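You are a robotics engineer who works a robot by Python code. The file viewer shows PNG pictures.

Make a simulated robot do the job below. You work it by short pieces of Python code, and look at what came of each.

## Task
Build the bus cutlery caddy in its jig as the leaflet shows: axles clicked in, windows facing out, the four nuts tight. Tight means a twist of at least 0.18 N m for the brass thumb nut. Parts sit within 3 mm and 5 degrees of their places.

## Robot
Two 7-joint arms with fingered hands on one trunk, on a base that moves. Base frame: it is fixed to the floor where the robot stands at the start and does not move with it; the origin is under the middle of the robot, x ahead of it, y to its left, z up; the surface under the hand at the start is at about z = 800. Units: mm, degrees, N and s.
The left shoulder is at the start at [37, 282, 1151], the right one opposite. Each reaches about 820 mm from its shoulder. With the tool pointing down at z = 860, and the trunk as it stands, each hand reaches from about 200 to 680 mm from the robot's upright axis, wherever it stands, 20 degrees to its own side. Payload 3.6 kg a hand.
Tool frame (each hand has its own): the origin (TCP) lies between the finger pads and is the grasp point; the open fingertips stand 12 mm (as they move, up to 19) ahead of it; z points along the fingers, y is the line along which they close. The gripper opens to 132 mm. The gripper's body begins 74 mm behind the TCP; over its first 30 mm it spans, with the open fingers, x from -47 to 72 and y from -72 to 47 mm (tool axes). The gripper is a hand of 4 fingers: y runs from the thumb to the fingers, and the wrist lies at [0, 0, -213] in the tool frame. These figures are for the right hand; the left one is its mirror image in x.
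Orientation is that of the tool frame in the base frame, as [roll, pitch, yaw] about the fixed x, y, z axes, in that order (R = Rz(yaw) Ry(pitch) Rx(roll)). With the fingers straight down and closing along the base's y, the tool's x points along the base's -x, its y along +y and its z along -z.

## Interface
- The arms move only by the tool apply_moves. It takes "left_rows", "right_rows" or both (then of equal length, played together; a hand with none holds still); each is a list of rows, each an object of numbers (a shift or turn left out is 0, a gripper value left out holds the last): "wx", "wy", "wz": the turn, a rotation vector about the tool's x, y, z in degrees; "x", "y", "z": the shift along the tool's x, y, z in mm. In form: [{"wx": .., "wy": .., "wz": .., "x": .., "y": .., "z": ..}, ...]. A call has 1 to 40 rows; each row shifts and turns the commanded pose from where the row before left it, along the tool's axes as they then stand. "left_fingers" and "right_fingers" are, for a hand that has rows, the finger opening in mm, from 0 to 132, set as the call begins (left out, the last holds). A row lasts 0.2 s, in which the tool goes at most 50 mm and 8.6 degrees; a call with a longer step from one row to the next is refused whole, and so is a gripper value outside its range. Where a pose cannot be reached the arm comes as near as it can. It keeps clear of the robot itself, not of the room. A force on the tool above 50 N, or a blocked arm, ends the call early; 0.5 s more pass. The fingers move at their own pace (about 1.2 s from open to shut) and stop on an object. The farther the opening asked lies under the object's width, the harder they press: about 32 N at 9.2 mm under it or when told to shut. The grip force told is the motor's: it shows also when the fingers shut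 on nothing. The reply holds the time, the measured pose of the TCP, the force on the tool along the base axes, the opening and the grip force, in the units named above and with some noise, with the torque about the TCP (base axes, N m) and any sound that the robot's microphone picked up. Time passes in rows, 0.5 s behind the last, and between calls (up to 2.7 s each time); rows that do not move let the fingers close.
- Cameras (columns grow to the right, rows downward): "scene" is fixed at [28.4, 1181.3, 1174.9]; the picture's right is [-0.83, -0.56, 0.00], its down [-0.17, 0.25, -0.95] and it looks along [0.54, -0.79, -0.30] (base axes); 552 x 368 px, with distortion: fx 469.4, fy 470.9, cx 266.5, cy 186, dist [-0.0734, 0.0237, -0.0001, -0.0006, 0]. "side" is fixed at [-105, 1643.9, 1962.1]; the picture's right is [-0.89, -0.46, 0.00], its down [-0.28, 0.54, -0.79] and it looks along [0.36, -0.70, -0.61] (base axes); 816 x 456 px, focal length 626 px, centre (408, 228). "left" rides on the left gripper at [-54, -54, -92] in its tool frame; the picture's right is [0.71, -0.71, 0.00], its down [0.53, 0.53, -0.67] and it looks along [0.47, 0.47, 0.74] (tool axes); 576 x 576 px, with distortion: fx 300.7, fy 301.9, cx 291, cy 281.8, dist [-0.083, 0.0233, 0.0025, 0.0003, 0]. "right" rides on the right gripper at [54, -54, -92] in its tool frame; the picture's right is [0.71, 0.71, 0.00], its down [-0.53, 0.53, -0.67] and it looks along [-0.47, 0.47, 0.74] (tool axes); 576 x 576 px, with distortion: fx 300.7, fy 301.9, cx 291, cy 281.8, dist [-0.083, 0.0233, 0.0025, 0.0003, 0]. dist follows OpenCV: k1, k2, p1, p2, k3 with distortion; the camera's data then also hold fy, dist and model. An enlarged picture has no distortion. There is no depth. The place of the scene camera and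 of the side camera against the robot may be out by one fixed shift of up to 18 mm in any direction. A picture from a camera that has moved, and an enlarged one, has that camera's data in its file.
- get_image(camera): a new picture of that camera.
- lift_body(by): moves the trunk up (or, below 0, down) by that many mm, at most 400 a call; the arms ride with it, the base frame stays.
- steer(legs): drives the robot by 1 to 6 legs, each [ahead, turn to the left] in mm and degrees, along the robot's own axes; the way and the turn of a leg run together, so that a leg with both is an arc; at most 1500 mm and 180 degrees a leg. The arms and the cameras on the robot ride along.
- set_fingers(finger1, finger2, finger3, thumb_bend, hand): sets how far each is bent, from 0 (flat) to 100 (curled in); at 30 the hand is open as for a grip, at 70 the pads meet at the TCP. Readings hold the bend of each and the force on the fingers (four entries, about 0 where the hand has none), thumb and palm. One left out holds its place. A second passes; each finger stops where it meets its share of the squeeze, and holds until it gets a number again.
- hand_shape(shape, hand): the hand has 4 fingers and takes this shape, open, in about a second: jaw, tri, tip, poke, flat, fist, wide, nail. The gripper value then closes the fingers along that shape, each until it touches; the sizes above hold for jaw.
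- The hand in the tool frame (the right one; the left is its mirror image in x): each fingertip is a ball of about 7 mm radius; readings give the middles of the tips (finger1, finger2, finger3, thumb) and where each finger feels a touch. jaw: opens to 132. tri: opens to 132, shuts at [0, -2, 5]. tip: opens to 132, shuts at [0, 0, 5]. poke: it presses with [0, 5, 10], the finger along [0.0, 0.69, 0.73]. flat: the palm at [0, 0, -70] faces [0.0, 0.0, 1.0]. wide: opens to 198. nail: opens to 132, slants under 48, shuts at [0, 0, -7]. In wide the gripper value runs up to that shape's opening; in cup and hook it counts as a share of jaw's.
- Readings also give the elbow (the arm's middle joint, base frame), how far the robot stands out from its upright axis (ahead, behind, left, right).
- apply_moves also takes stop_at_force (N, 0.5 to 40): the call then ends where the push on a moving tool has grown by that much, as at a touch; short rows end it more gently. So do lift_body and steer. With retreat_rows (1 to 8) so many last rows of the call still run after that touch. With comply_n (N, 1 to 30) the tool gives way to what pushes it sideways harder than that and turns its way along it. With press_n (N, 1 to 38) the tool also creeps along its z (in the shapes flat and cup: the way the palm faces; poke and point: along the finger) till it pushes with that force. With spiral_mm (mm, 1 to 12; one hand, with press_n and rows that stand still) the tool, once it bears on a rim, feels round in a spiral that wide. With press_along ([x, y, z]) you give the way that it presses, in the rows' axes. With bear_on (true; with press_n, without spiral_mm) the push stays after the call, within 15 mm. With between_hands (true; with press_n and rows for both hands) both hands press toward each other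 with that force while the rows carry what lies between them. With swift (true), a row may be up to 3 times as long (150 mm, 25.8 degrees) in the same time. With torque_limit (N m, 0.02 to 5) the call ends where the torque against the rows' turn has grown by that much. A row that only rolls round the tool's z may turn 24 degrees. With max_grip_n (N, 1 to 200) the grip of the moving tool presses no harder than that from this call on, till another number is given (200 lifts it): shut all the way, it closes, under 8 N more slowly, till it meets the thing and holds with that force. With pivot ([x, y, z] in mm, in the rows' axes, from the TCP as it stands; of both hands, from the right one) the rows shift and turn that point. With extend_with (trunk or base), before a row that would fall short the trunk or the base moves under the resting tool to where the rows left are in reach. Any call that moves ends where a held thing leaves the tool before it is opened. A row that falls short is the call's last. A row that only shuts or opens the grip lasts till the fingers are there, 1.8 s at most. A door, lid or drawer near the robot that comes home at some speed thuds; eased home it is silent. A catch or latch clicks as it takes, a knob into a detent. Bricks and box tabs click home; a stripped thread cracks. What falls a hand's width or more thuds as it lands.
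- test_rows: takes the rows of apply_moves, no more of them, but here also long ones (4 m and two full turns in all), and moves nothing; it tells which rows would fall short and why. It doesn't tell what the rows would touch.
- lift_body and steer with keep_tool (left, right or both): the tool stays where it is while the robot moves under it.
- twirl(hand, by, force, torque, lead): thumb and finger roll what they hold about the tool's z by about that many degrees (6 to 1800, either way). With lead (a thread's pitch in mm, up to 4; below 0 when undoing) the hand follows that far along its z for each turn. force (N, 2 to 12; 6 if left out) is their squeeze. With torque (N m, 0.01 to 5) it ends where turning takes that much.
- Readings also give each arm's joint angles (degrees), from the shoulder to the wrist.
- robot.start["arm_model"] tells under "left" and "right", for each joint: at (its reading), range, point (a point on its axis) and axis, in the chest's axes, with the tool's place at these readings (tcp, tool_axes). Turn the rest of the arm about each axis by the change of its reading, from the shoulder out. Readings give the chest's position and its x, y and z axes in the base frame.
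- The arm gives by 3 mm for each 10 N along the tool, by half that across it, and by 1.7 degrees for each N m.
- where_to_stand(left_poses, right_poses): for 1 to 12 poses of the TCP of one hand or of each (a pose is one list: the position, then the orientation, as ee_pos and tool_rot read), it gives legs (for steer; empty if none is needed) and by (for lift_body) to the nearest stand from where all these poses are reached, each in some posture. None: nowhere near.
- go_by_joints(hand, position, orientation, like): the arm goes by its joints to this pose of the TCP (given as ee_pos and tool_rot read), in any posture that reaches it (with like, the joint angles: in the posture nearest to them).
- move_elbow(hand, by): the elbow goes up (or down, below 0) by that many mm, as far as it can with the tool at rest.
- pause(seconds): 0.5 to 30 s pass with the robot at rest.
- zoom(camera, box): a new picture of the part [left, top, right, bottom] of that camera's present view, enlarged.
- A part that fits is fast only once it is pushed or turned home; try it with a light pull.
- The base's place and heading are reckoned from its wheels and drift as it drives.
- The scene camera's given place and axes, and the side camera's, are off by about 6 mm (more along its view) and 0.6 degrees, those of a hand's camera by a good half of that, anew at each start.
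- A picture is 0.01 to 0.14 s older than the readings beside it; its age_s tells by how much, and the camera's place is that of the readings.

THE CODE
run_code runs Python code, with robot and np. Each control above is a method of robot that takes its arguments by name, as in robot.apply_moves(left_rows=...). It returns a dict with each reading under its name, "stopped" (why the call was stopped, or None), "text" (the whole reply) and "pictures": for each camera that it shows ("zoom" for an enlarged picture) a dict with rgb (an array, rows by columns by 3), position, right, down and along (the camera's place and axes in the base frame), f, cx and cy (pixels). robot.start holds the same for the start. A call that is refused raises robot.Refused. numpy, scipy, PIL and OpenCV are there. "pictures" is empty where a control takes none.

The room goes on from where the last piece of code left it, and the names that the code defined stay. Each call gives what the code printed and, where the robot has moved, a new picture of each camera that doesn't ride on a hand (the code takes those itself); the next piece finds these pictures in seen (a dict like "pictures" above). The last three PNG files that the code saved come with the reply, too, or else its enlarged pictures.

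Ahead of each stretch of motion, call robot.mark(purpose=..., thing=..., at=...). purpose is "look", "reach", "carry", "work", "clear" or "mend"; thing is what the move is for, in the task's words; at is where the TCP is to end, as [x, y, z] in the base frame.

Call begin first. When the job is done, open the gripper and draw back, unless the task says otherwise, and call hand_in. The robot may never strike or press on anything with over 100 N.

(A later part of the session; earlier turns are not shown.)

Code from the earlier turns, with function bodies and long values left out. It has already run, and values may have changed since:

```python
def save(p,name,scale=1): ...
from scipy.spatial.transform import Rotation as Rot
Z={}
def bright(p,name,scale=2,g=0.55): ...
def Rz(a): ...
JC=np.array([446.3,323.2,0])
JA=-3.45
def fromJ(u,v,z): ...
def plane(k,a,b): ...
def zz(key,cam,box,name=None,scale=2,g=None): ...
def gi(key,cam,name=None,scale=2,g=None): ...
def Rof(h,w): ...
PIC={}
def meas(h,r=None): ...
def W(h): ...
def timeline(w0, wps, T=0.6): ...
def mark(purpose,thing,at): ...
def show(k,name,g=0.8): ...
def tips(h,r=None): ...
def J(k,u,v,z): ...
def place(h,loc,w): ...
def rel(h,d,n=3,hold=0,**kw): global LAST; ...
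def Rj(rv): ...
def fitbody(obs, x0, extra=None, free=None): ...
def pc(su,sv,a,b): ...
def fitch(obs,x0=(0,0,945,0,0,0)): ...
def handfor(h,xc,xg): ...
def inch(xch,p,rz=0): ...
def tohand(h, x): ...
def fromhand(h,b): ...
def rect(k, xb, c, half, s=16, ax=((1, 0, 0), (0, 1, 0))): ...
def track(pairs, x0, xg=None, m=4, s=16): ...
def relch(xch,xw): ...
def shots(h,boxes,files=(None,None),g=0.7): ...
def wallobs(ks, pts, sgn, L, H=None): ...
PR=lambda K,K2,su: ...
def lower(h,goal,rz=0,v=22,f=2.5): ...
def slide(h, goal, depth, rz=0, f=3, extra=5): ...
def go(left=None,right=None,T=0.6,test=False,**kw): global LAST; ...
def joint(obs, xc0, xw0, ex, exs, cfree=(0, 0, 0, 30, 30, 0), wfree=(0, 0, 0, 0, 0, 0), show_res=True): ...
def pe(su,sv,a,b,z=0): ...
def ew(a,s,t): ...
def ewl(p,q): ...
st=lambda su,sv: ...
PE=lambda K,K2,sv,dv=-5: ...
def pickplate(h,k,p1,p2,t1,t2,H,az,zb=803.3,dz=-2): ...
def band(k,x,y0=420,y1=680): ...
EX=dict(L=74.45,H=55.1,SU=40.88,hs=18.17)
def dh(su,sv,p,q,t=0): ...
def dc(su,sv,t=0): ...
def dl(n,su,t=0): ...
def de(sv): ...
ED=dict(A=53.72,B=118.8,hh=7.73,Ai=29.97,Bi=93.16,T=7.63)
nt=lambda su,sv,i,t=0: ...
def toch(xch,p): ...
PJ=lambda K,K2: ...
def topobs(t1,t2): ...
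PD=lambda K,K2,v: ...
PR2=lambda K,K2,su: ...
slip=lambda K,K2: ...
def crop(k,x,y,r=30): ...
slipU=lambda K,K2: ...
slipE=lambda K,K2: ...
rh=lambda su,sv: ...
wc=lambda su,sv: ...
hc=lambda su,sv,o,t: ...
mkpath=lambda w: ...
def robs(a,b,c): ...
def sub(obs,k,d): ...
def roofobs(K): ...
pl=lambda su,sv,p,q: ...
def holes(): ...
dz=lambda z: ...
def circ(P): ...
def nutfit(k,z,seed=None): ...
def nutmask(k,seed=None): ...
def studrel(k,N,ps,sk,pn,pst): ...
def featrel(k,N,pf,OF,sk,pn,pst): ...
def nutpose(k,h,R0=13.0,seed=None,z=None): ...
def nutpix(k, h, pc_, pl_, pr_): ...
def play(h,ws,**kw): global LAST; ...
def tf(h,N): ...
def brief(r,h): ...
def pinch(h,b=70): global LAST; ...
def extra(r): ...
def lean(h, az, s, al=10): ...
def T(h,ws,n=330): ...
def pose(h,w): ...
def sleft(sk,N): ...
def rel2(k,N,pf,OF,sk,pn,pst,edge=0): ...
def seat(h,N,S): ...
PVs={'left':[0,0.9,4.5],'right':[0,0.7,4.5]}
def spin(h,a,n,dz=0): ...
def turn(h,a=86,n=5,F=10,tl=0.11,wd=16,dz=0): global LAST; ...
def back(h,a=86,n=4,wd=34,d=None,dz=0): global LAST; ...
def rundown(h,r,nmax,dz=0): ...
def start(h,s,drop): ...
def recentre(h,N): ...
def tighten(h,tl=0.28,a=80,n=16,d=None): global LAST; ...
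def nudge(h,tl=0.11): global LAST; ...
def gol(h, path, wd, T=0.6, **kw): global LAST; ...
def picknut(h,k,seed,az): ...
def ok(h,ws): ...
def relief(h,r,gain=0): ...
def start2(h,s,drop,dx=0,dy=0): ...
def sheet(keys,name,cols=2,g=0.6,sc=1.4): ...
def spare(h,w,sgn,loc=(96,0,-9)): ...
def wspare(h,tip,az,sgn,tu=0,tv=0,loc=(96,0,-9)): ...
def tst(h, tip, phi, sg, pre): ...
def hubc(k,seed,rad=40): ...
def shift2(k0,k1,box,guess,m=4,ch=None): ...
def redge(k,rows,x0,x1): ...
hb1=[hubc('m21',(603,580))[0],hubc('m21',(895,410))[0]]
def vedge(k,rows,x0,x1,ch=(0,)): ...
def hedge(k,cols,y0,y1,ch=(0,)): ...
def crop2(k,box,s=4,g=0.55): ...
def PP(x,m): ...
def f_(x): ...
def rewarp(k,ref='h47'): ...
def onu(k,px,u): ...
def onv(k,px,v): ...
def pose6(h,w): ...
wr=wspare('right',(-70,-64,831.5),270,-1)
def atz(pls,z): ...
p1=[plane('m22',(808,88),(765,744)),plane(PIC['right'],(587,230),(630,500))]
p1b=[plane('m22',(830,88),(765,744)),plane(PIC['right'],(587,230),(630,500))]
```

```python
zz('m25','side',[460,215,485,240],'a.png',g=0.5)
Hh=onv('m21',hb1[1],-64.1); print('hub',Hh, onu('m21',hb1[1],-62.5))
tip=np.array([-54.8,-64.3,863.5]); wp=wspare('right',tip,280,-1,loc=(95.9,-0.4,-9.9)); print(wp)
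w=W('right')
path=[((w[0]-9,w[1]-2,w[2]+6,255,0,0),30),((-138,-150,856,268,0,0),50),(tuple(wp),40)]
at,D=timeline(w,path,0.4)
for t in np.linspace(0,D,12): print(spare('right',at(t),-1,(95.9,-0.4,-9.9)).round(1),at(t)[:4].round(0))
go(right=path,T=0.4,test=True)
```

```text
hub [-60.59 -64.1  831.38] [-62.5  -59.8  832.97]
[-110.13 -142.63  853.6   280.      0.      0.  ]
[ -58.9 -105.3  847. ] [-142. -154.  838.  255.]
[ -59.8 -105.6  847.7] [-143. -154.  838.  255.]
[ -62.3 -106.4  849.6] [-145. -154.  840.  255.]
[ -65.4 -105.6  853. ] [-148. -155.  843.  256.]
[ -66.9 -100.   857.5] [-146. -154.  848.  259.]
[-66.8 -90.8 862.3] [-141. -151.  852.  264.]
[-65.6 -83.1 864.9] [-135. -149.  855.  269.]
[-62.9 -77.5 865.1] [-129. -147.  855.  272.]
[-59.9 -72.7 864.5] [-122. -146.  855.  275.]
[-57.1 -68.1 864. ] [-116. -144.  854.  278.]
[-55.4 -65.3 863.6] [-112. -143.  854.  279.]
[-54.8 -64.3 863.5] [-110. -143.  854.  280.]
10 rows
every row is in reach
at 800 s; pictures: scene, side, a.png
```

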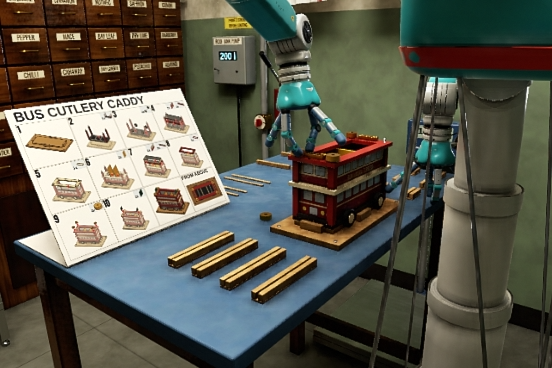

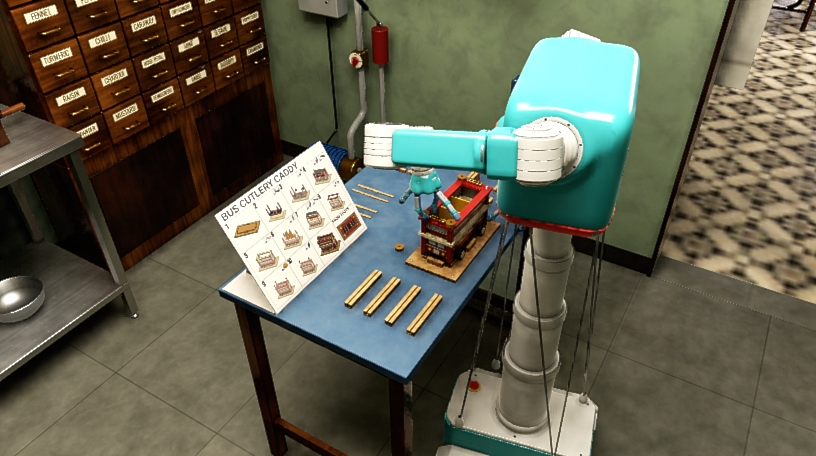

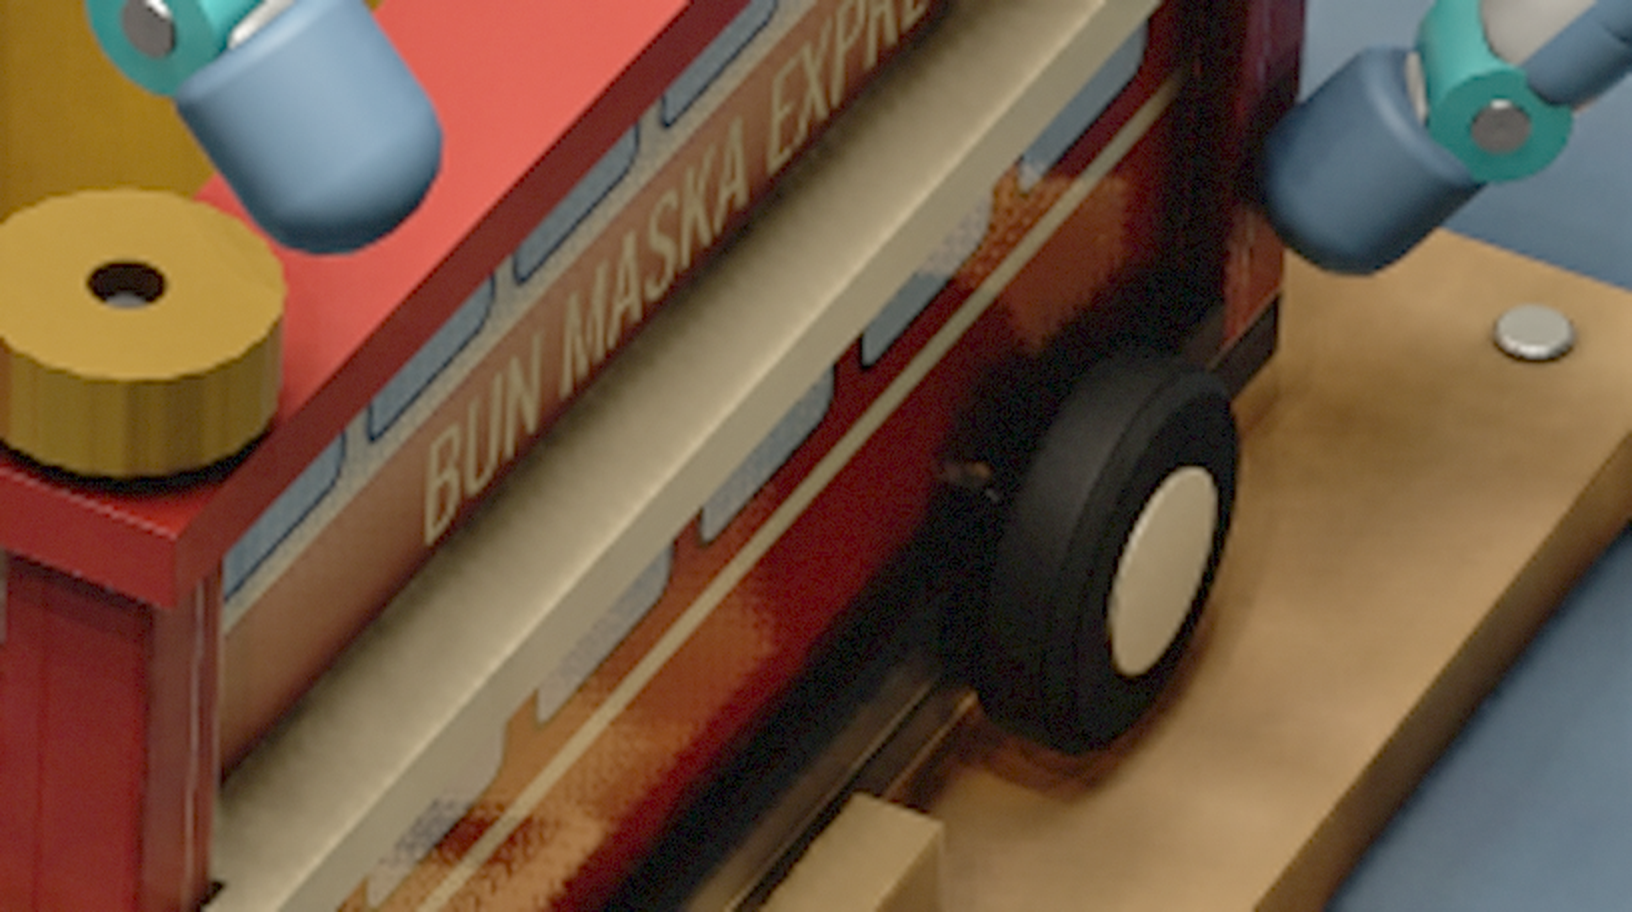

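```python
mark('mend','rear axle',wp)
r=go(right=path,T=0.4,stop_at_force=6); tips('right',r)
print(spare('right',W('right'),-1,(95.9,-0.4,-9.9)))
zz('m26','scene',[355,190,400,225],'a.png',g=0.55); zz('m27','side',[460,215,485,240],'b.png',g=0.5)
```

```text
t 802.7 stopped None
right W[-108.74 -143.09  854.35  279.55   -0.13   -0.33] err[ 1.39 -0.46  0.75 -0.45 -0.13 -0.33] F[-0.14  0.59 -0.7 ] M[-0.01 -0.01 -0.02] w 29.6 g 0.1 q[ 28  49 -95 130  24 -78 -35]
right joints allow a turn about the tool's z of: [270.0, -200.0]
tips [[92.9, -0.1, -6.2], [-0.2, 21.5, 4.6], [-96.9, 0.1, -9.6], [-0.8, -21.9, 5.1]] forces [0.0, 0.1, 0.0, 0.0, 0.1, 0.1] bend [8.0, 61.0, 5.0, 61.0] {}
[-52.82 -65.25 864.82]
at 803 s; pictures: scene, side, a.png, b.png
```

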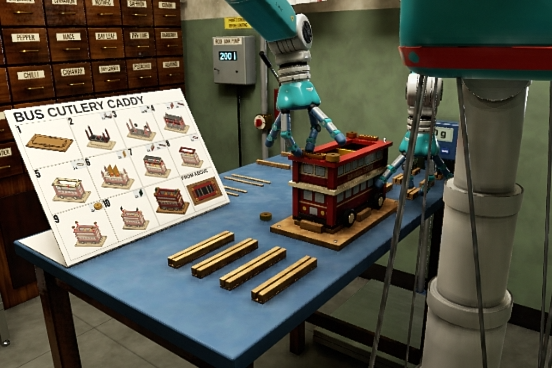

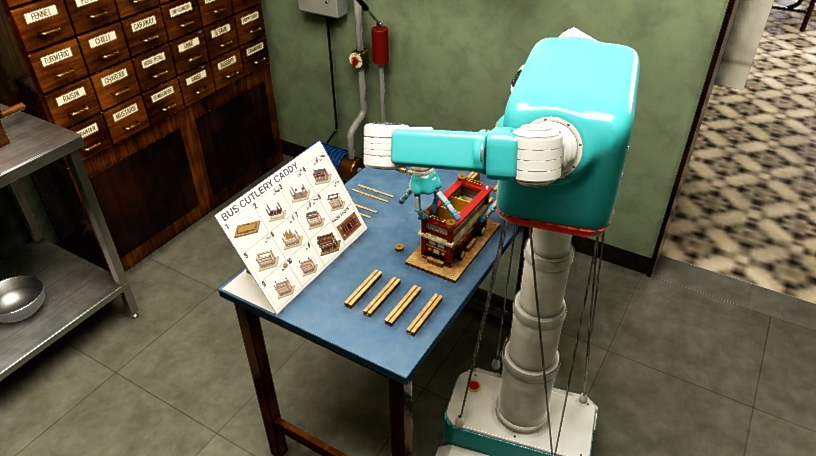

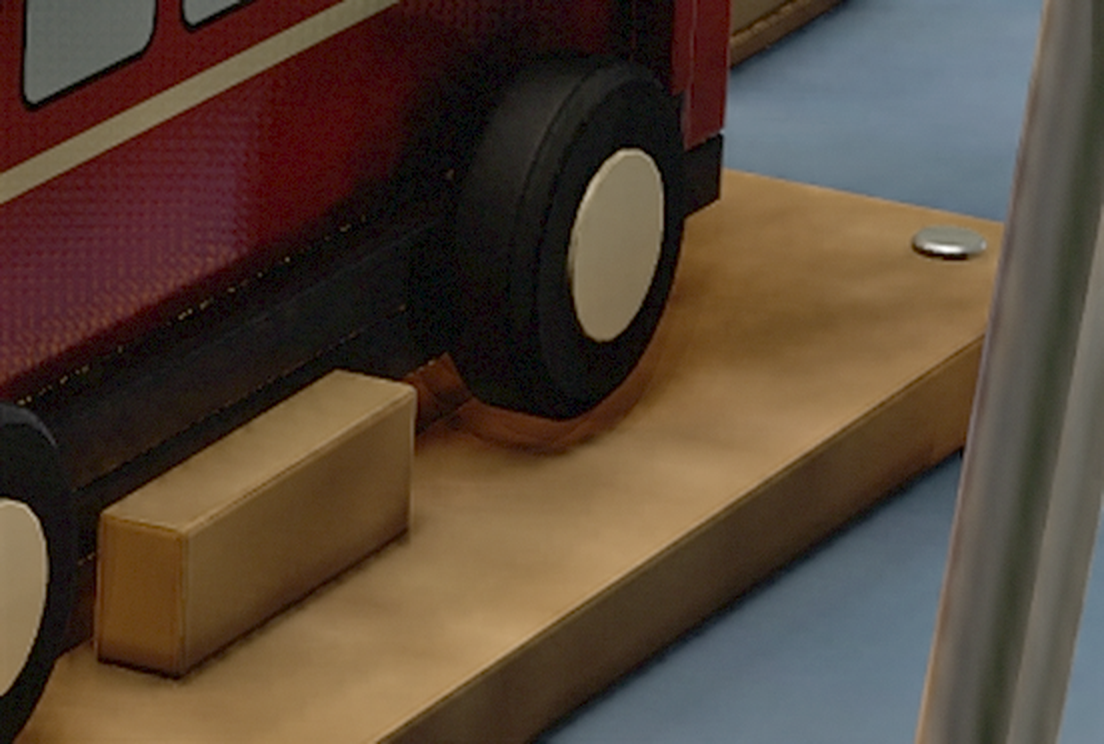

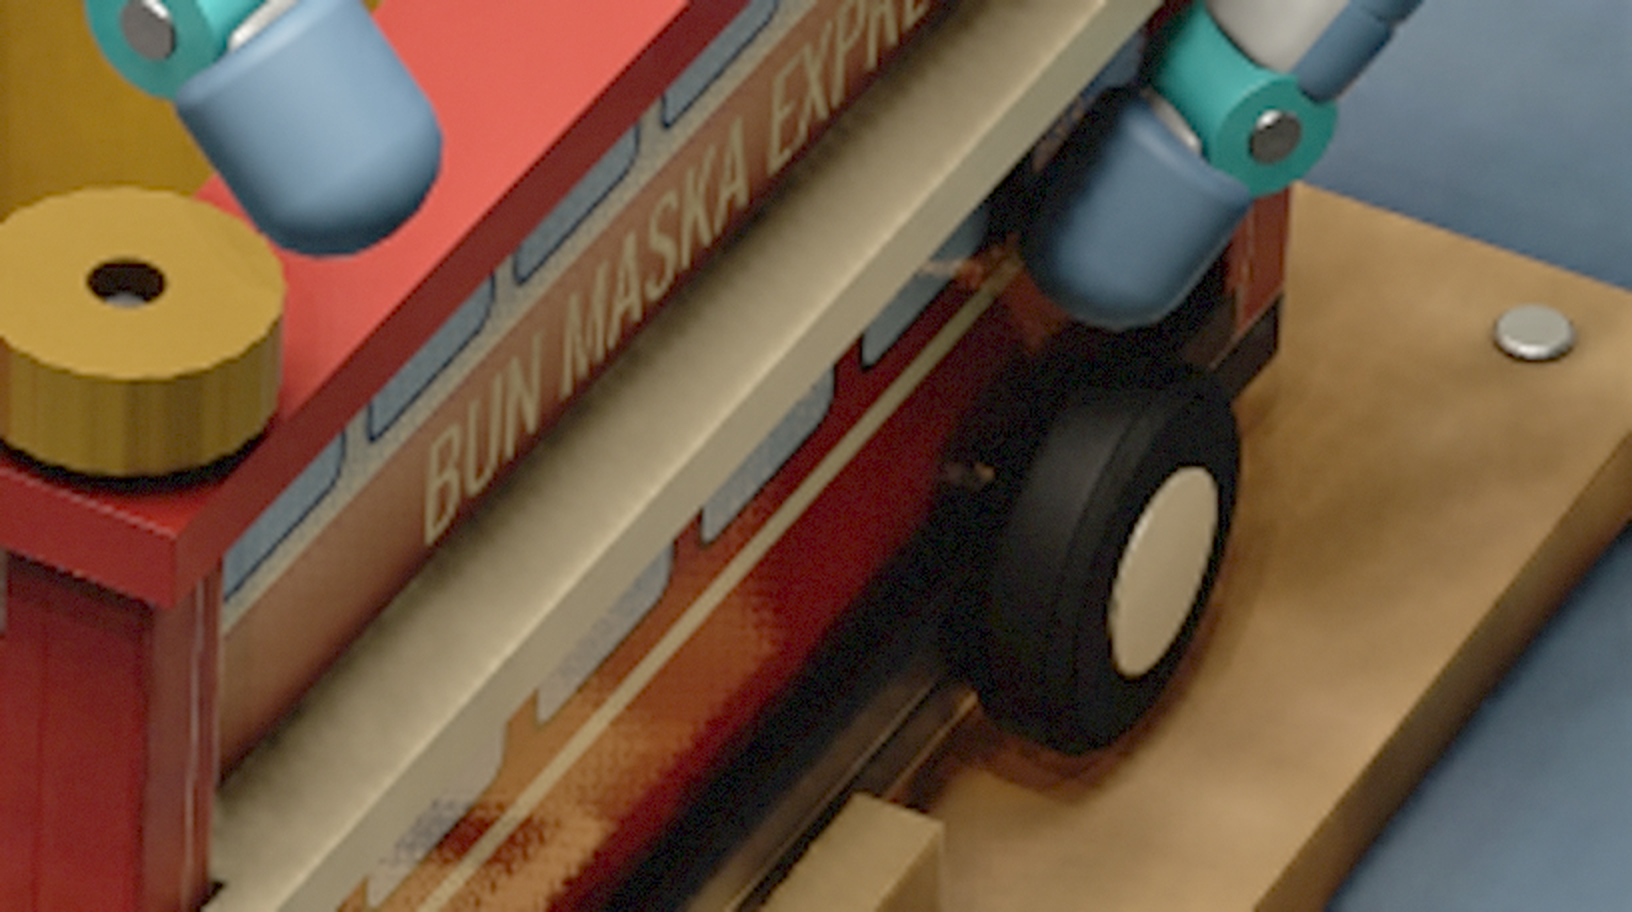

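```python
zz('m28','scene',[355,180,400,220],None)
print('hub before',hubc('m28',(545,430),60))
def hub_now(name=None):
    zz('mh','scene',[355,180,400,220],name,g=0.55); return 
r=rel('right',[-2.3,0.3,-9,0,0,0],n=5,hold=1,stop_at_force=5); tips('right',r)
bright(Z['m28'],'b.png',2,0.55); hub_now('a.png')
```

```text
hub before (array([562.44, 398.66]), np.float64(6931.3))
t 804.3 stopped None
right W[-109.44 -143.14  846.47  279.48   -0.31   -0.45] err[ 1.6  -0.35  1.12 -0.07 -0.19 -0.12] F[0.46 0.63 0.2 ] M[ 0.07 -0.01 -0.01] w 29.6 g 0.0 q[ 28  48 -95 128  23 -77 -35]
right joints allow a turn about the tool's z of: [270.0, -200.0]
tips [[92.9, -0.1, -6.2], [-0.2, 21.5, 4.6], [-96.9, 0.1, -9.6], [-0.8, -21.9, 5.1]] forces [0.0, 0.1, 0.7, 0.0, 0.1, 0.0] bend [8.0, 61.0, 4.0, 61.0] {'right_touch': [None, None, [-96.7, -0.2, -3.9], None]}
at 804 s; pictures: scene, side, b.png, a.png
```

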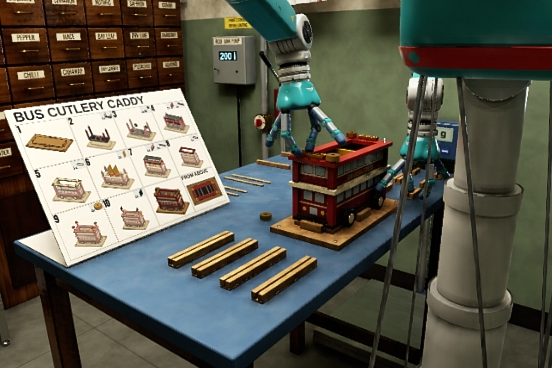

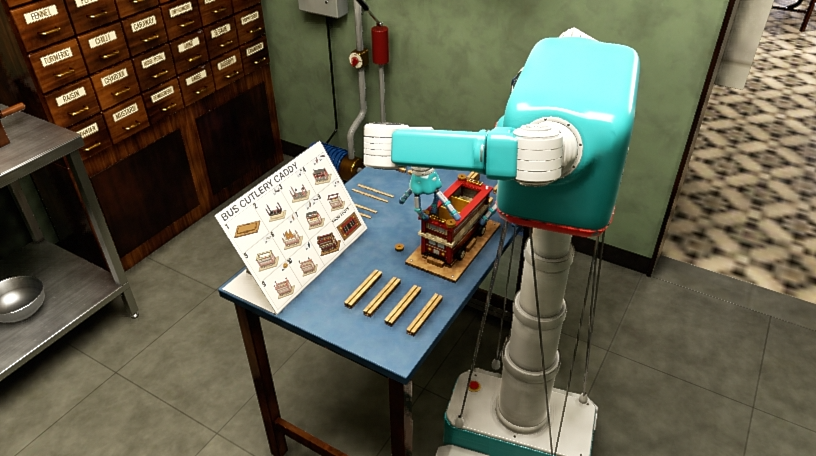

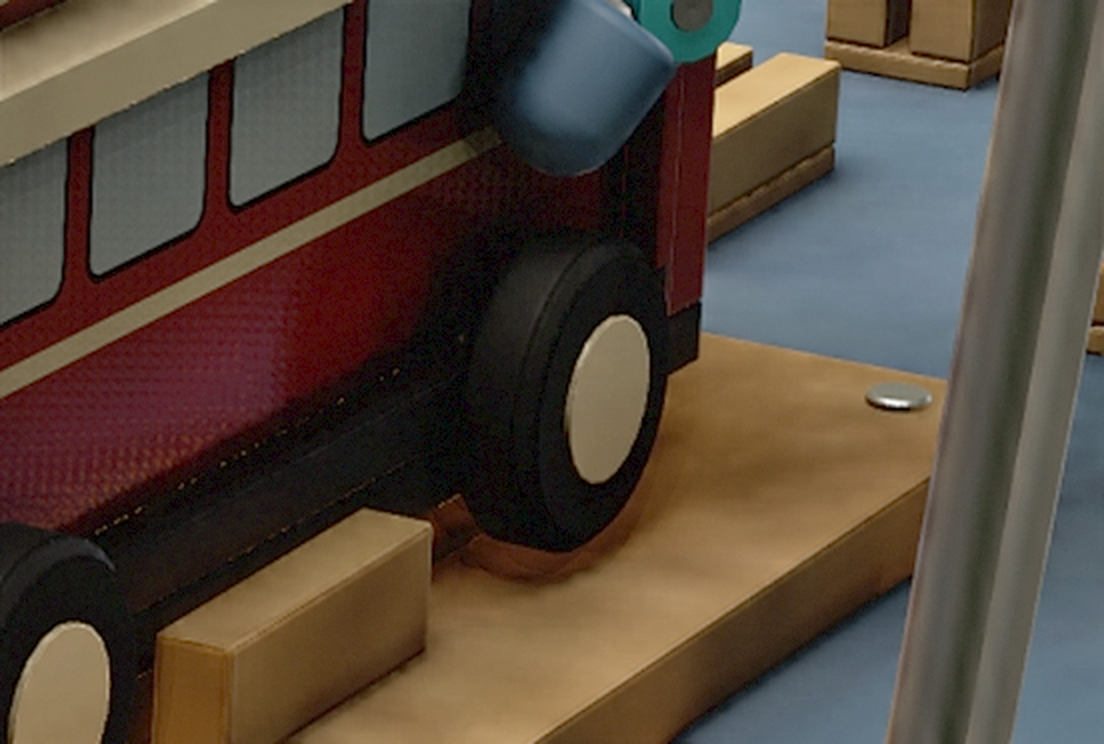

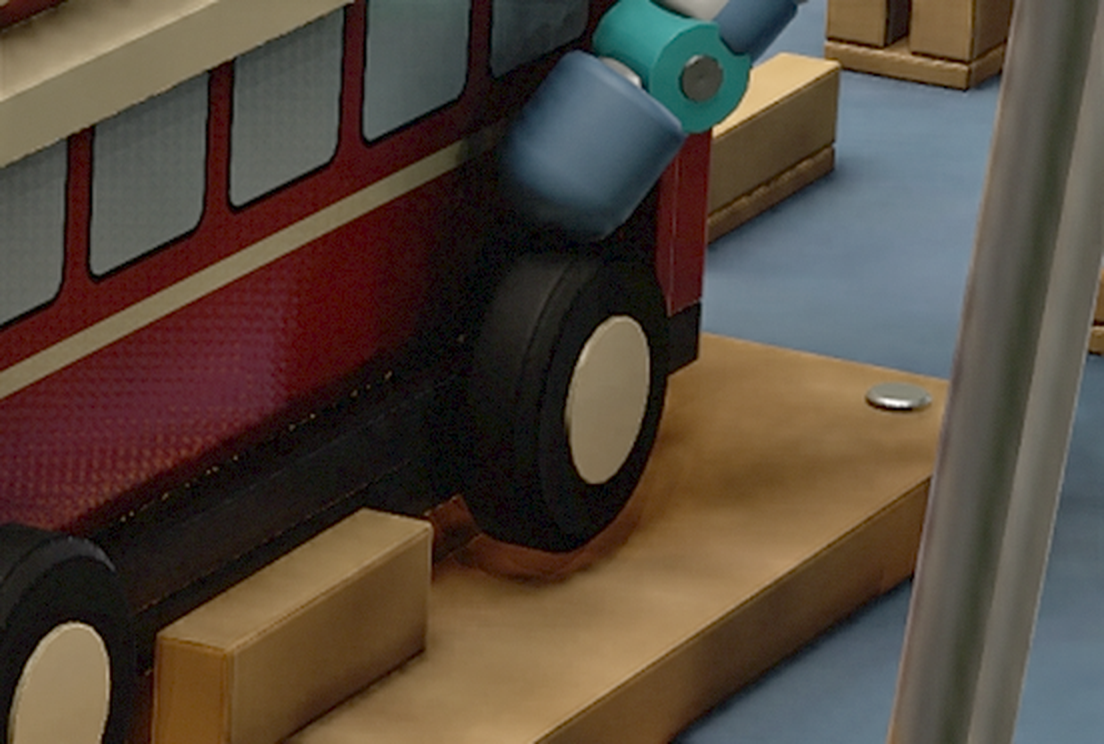

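```python
mark('work','rear axle',(-110,-143,836))
h0=hubc('m28',(608,400),60)[0]
for i in range(5):
    r=rel('right',[-0.7,-0.6,-3,0,0,0],n=3,hold=1,stop_at_force=7); tips('right',r)
    hub_now(); print('hub',(hubc('mh',(608,400),60)[0]-h0).round(1))
    if 'heard' in r['text'] or r['right_contact_force'][2]>9: break
hub_now('a.png')
```

```text
t 805.4 stopped None
right W[-111.55 -142.79  844.47  279.55   -0.49   -0.72] err[-1.41  0.95  1.01  0.07 -0.17 -0.26] F[-1.8  -0.02  3.  ] M[ 0.26 -0.14  0.02] w 29.6 g 0.0 q[ 27  48 -95 128  22 -76 -35]
right joints allow a turn about the tool's z of: [270.0, -200.0]
heard: snap
tips [[92.9, -0.1, -6.2], [-0.2, 21.5, 4.6], [-98.4, 0.2, -10.1], [-0.8, -21.9, 5.1]] forces [0.1, 0.0, 3.3, 0.0, 0.1, 0.0] bend [8.0, 61.0, 0.0, 61.0] {'right_touch': [None, None, [-98.2, -0.3, -5.4], None]}
hub [5.8 1.1]
at 805 s; pictures: scene, side, a.png
```

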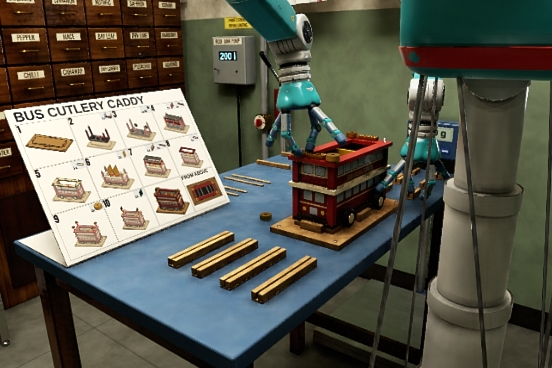

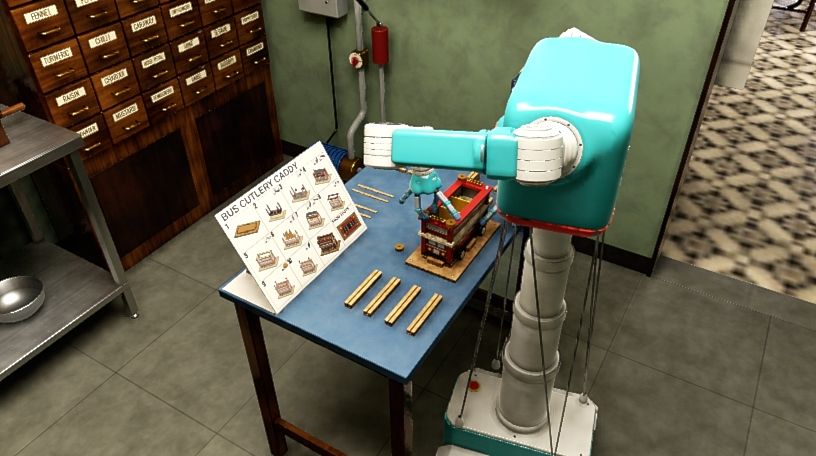

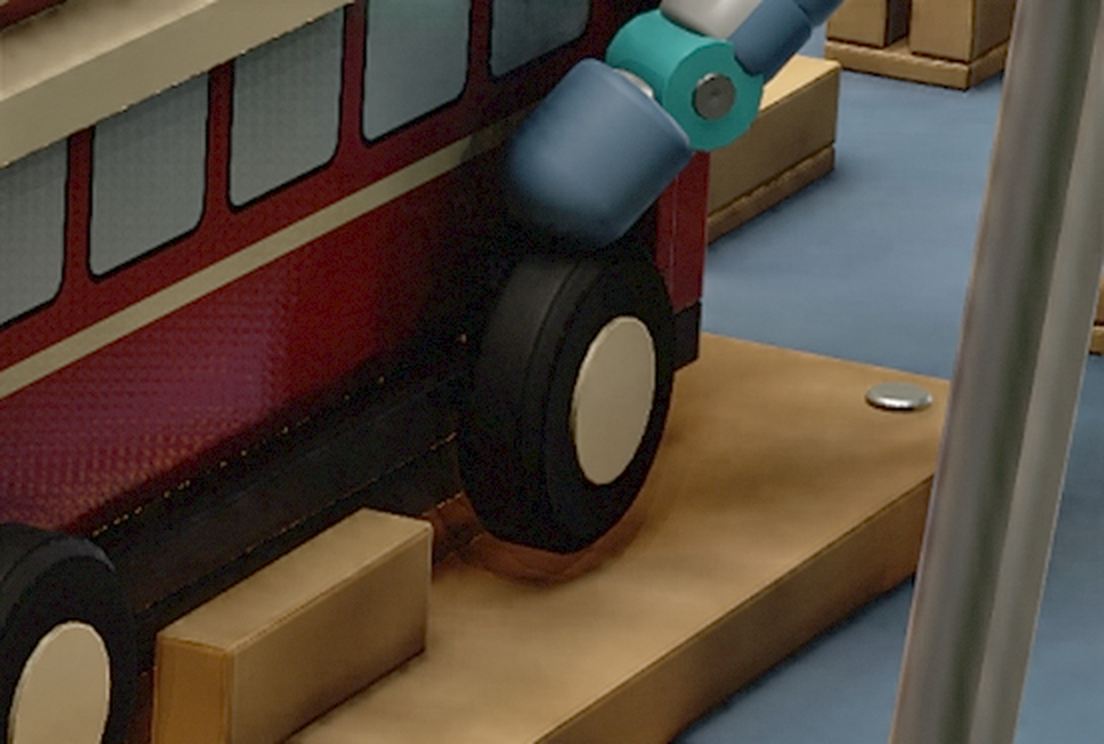

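```python
mark('clear','rear axle',(-113,-144,854))
r=rel('right',[-1.0,-0.3,9,0,0,0],n=6,hold=1); tips('right',r)
hub_now('a.png'); print('hub',(hubc('mh',(608,400),60)[0]-h0).round(1))
zz('m29','scene',[300,160,392,235],None)
print(hubc('m29',(603,580)),hubc('m29',(897,410)),'far',round(vedge('m29',(279,289),4,25,(0,1)),1),'rear',round(vedge('m29',(12,22),470,490,(1,)),1))
```

```text
t 807.2 stopped None
right W[-112.05 -143.92  851.66  279.48   -0.34   -0.39] err[ 0.5  -0.84 -1.81 -0.07  0.15  0.33] F[-0.11  0.09  1.1 ] M[ 0.03 -0.01  0.04] w 29.6 g 0.0 q[ 28  49 -95 129  23 -78 -35]
right joints allow a turn about the tool's z of: [270.0, -200.0]
tips [[94.3, -0.4, -6.8], [-0.2, 21.5, 4.6], [-92.2, -1.3, -5.8], [-0.8, -21.9, 5.1]] forces [0.0, 0.1, 0.1, 0.0, 0.0, 0.0] bend [7.0, 61.0, 9.0, 61.0] {}
hub [10.8  0.4]
(array([602.43, 577.74]), np.float64(987.8)) (array([900.58, 409.84]), np.float64(725.6)) far 18.8 rear 965.0
at 807 s; pictures: scene, side, a.png
```

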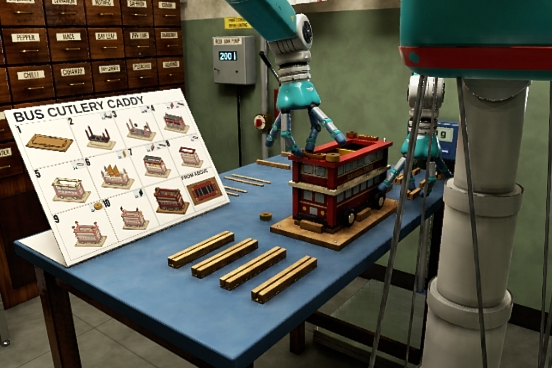

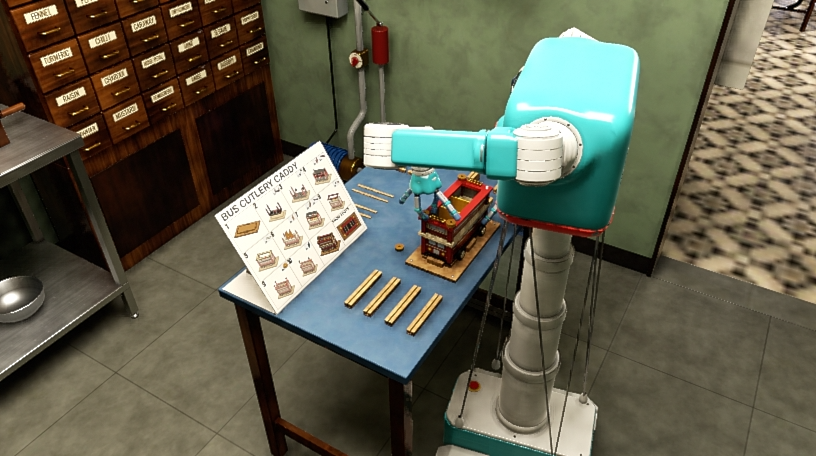

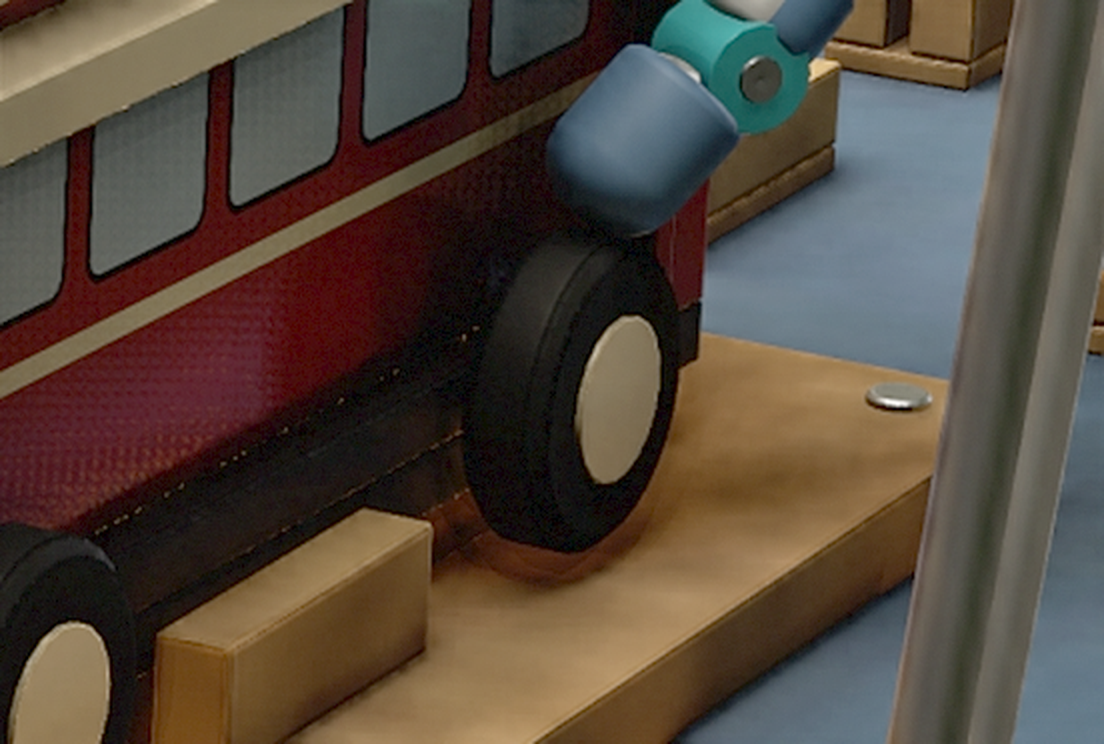

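```python
meas('left'); zz('n3a','left',[200,160,376,336],'a.png')
print(W('left'),lean('left',-54.5,1),lean('left',-7,1))
for path in ([((-125,-175,862,285,0,0),90),((-40,-235,930,300,0,0),170),((20,-190,990,315,0,0),170),((-1,-85,988,315,0,0),130),((-1,-85,972,315,0,0),50)],):
    go(right=path,test=1)
    at,D=timeline(W('right'),path,0.6)
    for t in np.linspace(0,D,16): print(spare('right',at(t),-1).round(0),at(t)[:4].round(0))
```

```text
[ 30.71 104.64 970.9  -54.48   9.71  -1.82] [-54.5    9.81  -1.64] [-7.    7.84  6.13]
18 rows
every row is in reach
[-56. -66. 862.] [-112. -144.  852.  279.]
[-59. -69. 863.] [-114. -148.  853.  280.]
[-65. -77. 866.] [-117. -158.  857.  282.]
[-66. -91. 876.] [-114. -175.  867.  285.]
[ -57. -107.  892.] [ -98. -193.  883.  290.]
[ -38. -122.  913.] [ -72. -212.  904.  294.]
[ -20. -130.  935.] [ -46. -222.  926.  299.]
[  -4. -124.  958.] [ -21. -218.  949.  305.]
[   9. -106.  980.] [   1. -202.  971.  310.]
[ 14. -83. 994.] [  12. -179.  985.  314.]
[ 12. -56. 998.] [  12. -152.  989.  315.]
[  7. -27. 998.] [   7. -123.  989.  315.]
[  2.  -4. 995.] [   2. -100.  986.  315.]
[ -1.   9. 989.] [ -1. -87. 980. 315.]
[ -1.  11. 983.] [ -1. -85. 974. 315.]
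[ -1.  11. 981.] [ -1. -85. 972. 315.]
at 807 s; pictures: scene, side, a.png
```

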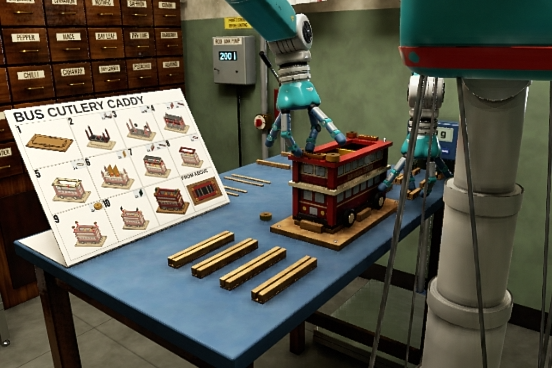

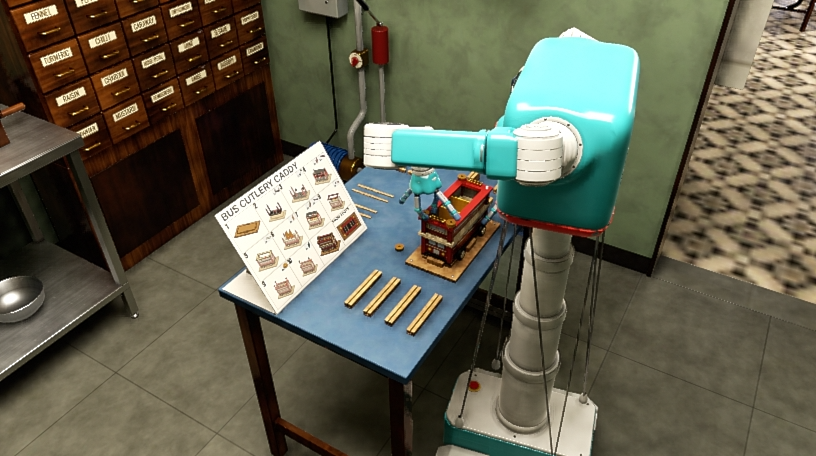

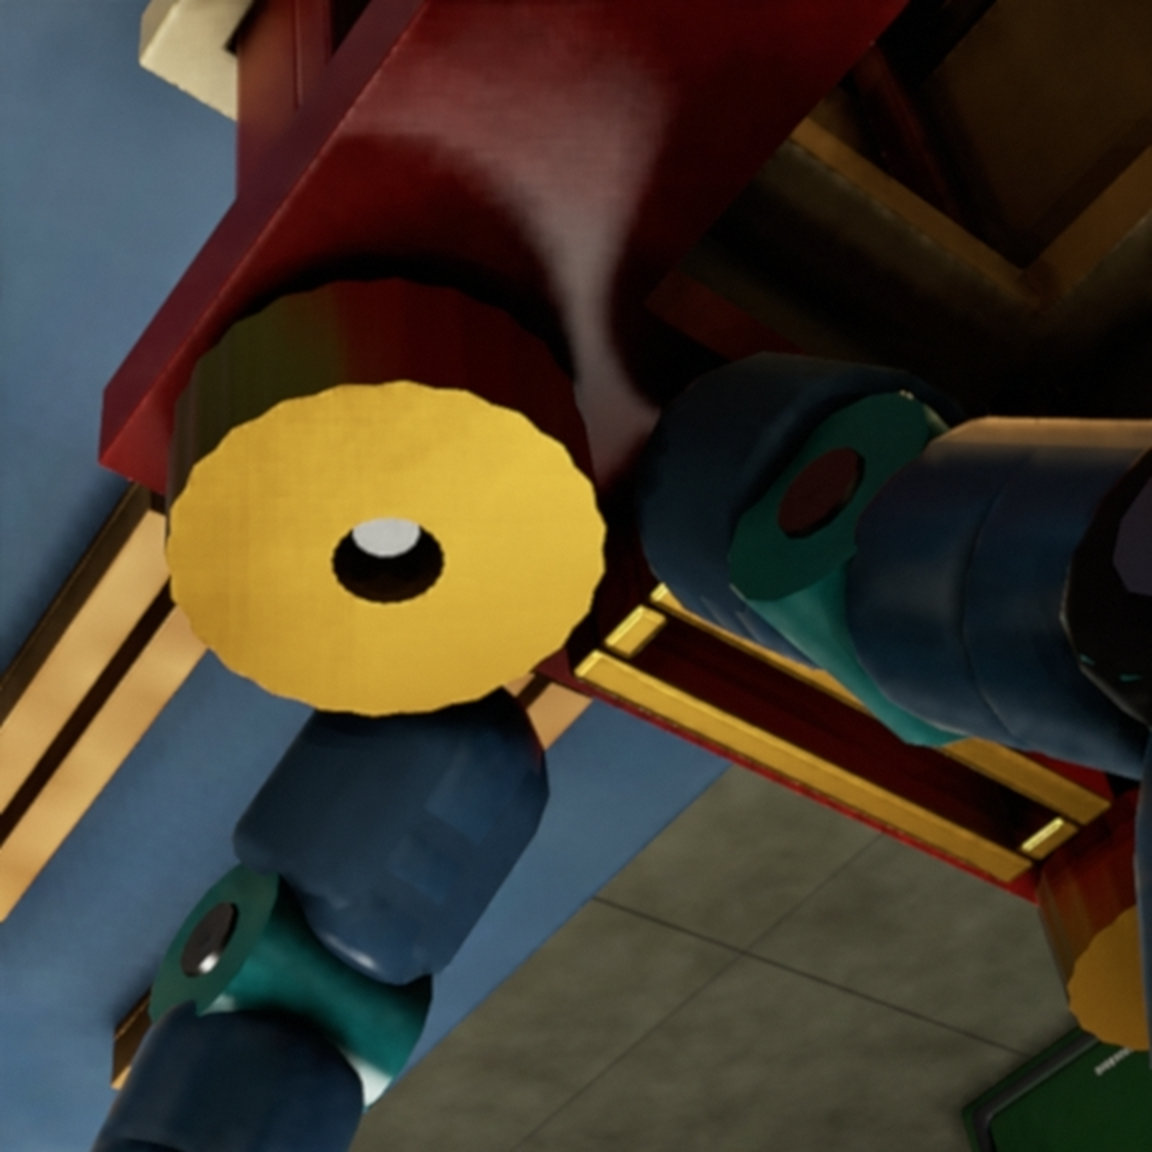

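```python
def handpts(h,wd,shape='tip'):
    def seg(ps,n=5): 
        ps=np.array(ps,float); return np.vstack([np.linspace(ps[i],ps[i+1],n) for i in range(len(ps)-1)])
    t=wd/2+7; pin=[(33,-66),(44+0.23*t,-35),(21+0.68*t,-9),(t,5)]; sp=[(33,-66),(62,-42),(82,-23),(96,-9)] if shape=='tip' else pin
    P=[]
    for s in(1,-1):
        P+=[(s*a,0,b,9.5) for a,b in seg(sp)]+[(0,s*a,b,9.5) for a,b in seg(pin)]
    P+=[(0,0,-100,45),(0,0,-140,42),((54 if h=='right' else -54),-54,-105,24)]
    return np.array(P)
def boxd(X,c,hf): return np.linalg.norm(np.maximum(np.abs(X-np.array(c))-np.array(hf),0),axis=1)
OB={'body':((0,-1,885),(50,115,68)),'deck':((0,-1,894),(57,121,4)),'roof':((0,-1,950),(57,121,4)),'wheelF':((0,63,831),(63,19,19)),'wheelR':((0,-65,831),(63,19,19)),'topF':((0,105,960),(57,14,7)),'topR':((0,-107,960),(57,14,7)),'jig':((0,0,805),(80,150,5.5)),'stayR':((-150,-85,950),(4,4,200)),'stayL':((-150,150,950),(4,4,200)),'racks':((-35,-320,810),(50,140,12)),'divracks':((100,-280,820),(14,90,30)),'signs':((-33,-428,820),(40,19,20)),'board':((330,280,900),(70,212,110))}
def clear(h,path,wd,shape='tip',T_=0.6,skip=(),w0=None):
    at,D=timeline(W(h) if w0 is None else w0,path,T_); P=handpts(h,wd,shape); best={}
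    for t in np.linspace(0,D,70):
        X=place(h,P[:,:3],at(t))
        for n,(c,hf) in OB.items():
            d=(boxd(X,c,hf)-P[:,3]).min()
            if n not in best or d<best[n][0]: best[n]=(round(d,1),round(t/D,2))
    print({n:(float(b[0]),float(b[1])) for n,b in best.items() if b[0]<15 and n not in skip})
path=[((-122,-165,858,283,0,0),80),((-105,-245,880,295,0,0),170),((15,-250,985,315,0,0),180),((8,-160,992,315,0,0),170),((-1,-75,990,315,0,0),140),((-1,-72,972,315,0,0),50)]
clear('right',path,72); go(right=path,test=1)
N=nutpix('n3a','left',(388,561),(166,548),(606,535)); print(J('n3a',388,561,966.2))
```

```text
{'body': (-3.2, 0.0), 'deck': (4.9, 0.0), 'roof': (3.5, 1.0), 'wheelR': (2.0, 0.0), 'topR': (6.6, 0.81), 'stayR': (14.4, 0.0)}
19 rows
every row is in reach
nut top [ 45.4  105.23 966.  ] from TCP [14.7   0.59 -4.9 ]
[ 45.51 105.09 966.2 ]
at 807 s; pictures: scene, side
```

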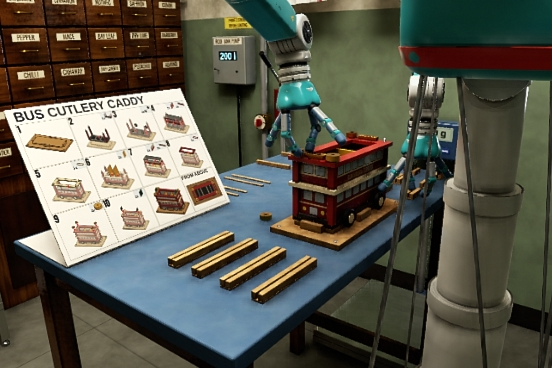

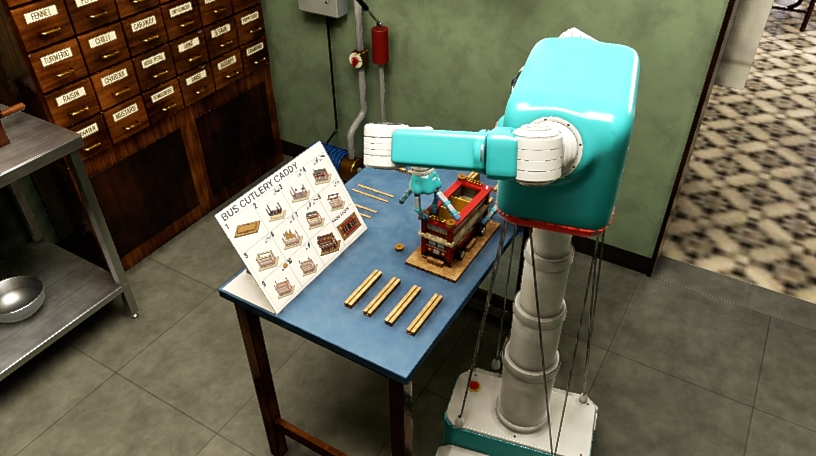

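```python
def onaxis(h,c,z,az,s):
    l=lean(h,az,s); w=np.array([0,0,0,az,l[1],l[2]]); d=place(h,[np.array(PVs[h],float)],w)[0]-w[:3]; w[:2]=np.array(c[:2])-d[:2]; w[2]=z; return tuple(w)
lp=[((31.5,104.8,970.9,-54.5,9.8,-1.7),4),(onaxis('left',N,970,-54.5,1),25),(onaxis('left',N,969,-30,1),25),(onaxis('left',N,968.4,-7,1),25)]
mark('reach','roof, to hold the bus down',(-1,-72,972))
r=go(right=path,left=lp,right_fingers=72,left_fingers=36); tips('left',r); tips('right',r)
zz('n3b','left',[200,160,376,336],'a.png'); zz('n3r','right',[130,100,450,420],'b.png',g=0.7); zz('n3s','scene',[280,110,400,190],'c.png',g=0.8)
```

```text
t 811.4 stopped None
left W[ 46.49 104.34 968.1   -7.22   8.12   6.29] err[-0.08 -0.67 -0.3  -0.22  0.28  0.17] F[ 0.17  0.41 -0.8 ] M[-0.01 -0.02  0.02] w 37.3 g 0.0 q[ 81  19 -98  91 -89  61  21]
right W[ -1.09 -69.72 971.78 314.89   0.26   0.21] err[-0.09  2.28 -0.22 -0.11  0.26  0.21] F[-0.85  0.75  0.7 ] M[ 0.03  0.01 -0.02] w 71.5 g 0.2 q[ 65  46 -95 131  59 -75 -65]
left joints allow a turn about the tool's z of: [190.0, -150.0]
right joints allow a turn about the tool's z of: [270.0, -170.0]
tips [[-96.1, 0.2, -10.1], [0.0, 25.4, 4.9], [96.5, 0.3, -9.3], [0.1, -25.4, 4.9]] forces [0.0, 0.1, 0.0, 0.0, 0.1, 0.0] bend [5.0, 59.0, 6.0, 59.0] {}
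tips [[94.3, -0.4, -6.8], [-0.8, 42.3, 4.9], [-92.2, -1.3, -5.8], [0.1, -41.6, 4.6]] forces [0.0, 0.0, 0.0, 0.0, 0.1, 0.1] bend [7.0, 48.0, 9.0, 48.0] {}
at 811 s; pictures: scene, side, a.png, b.png, c.png
```

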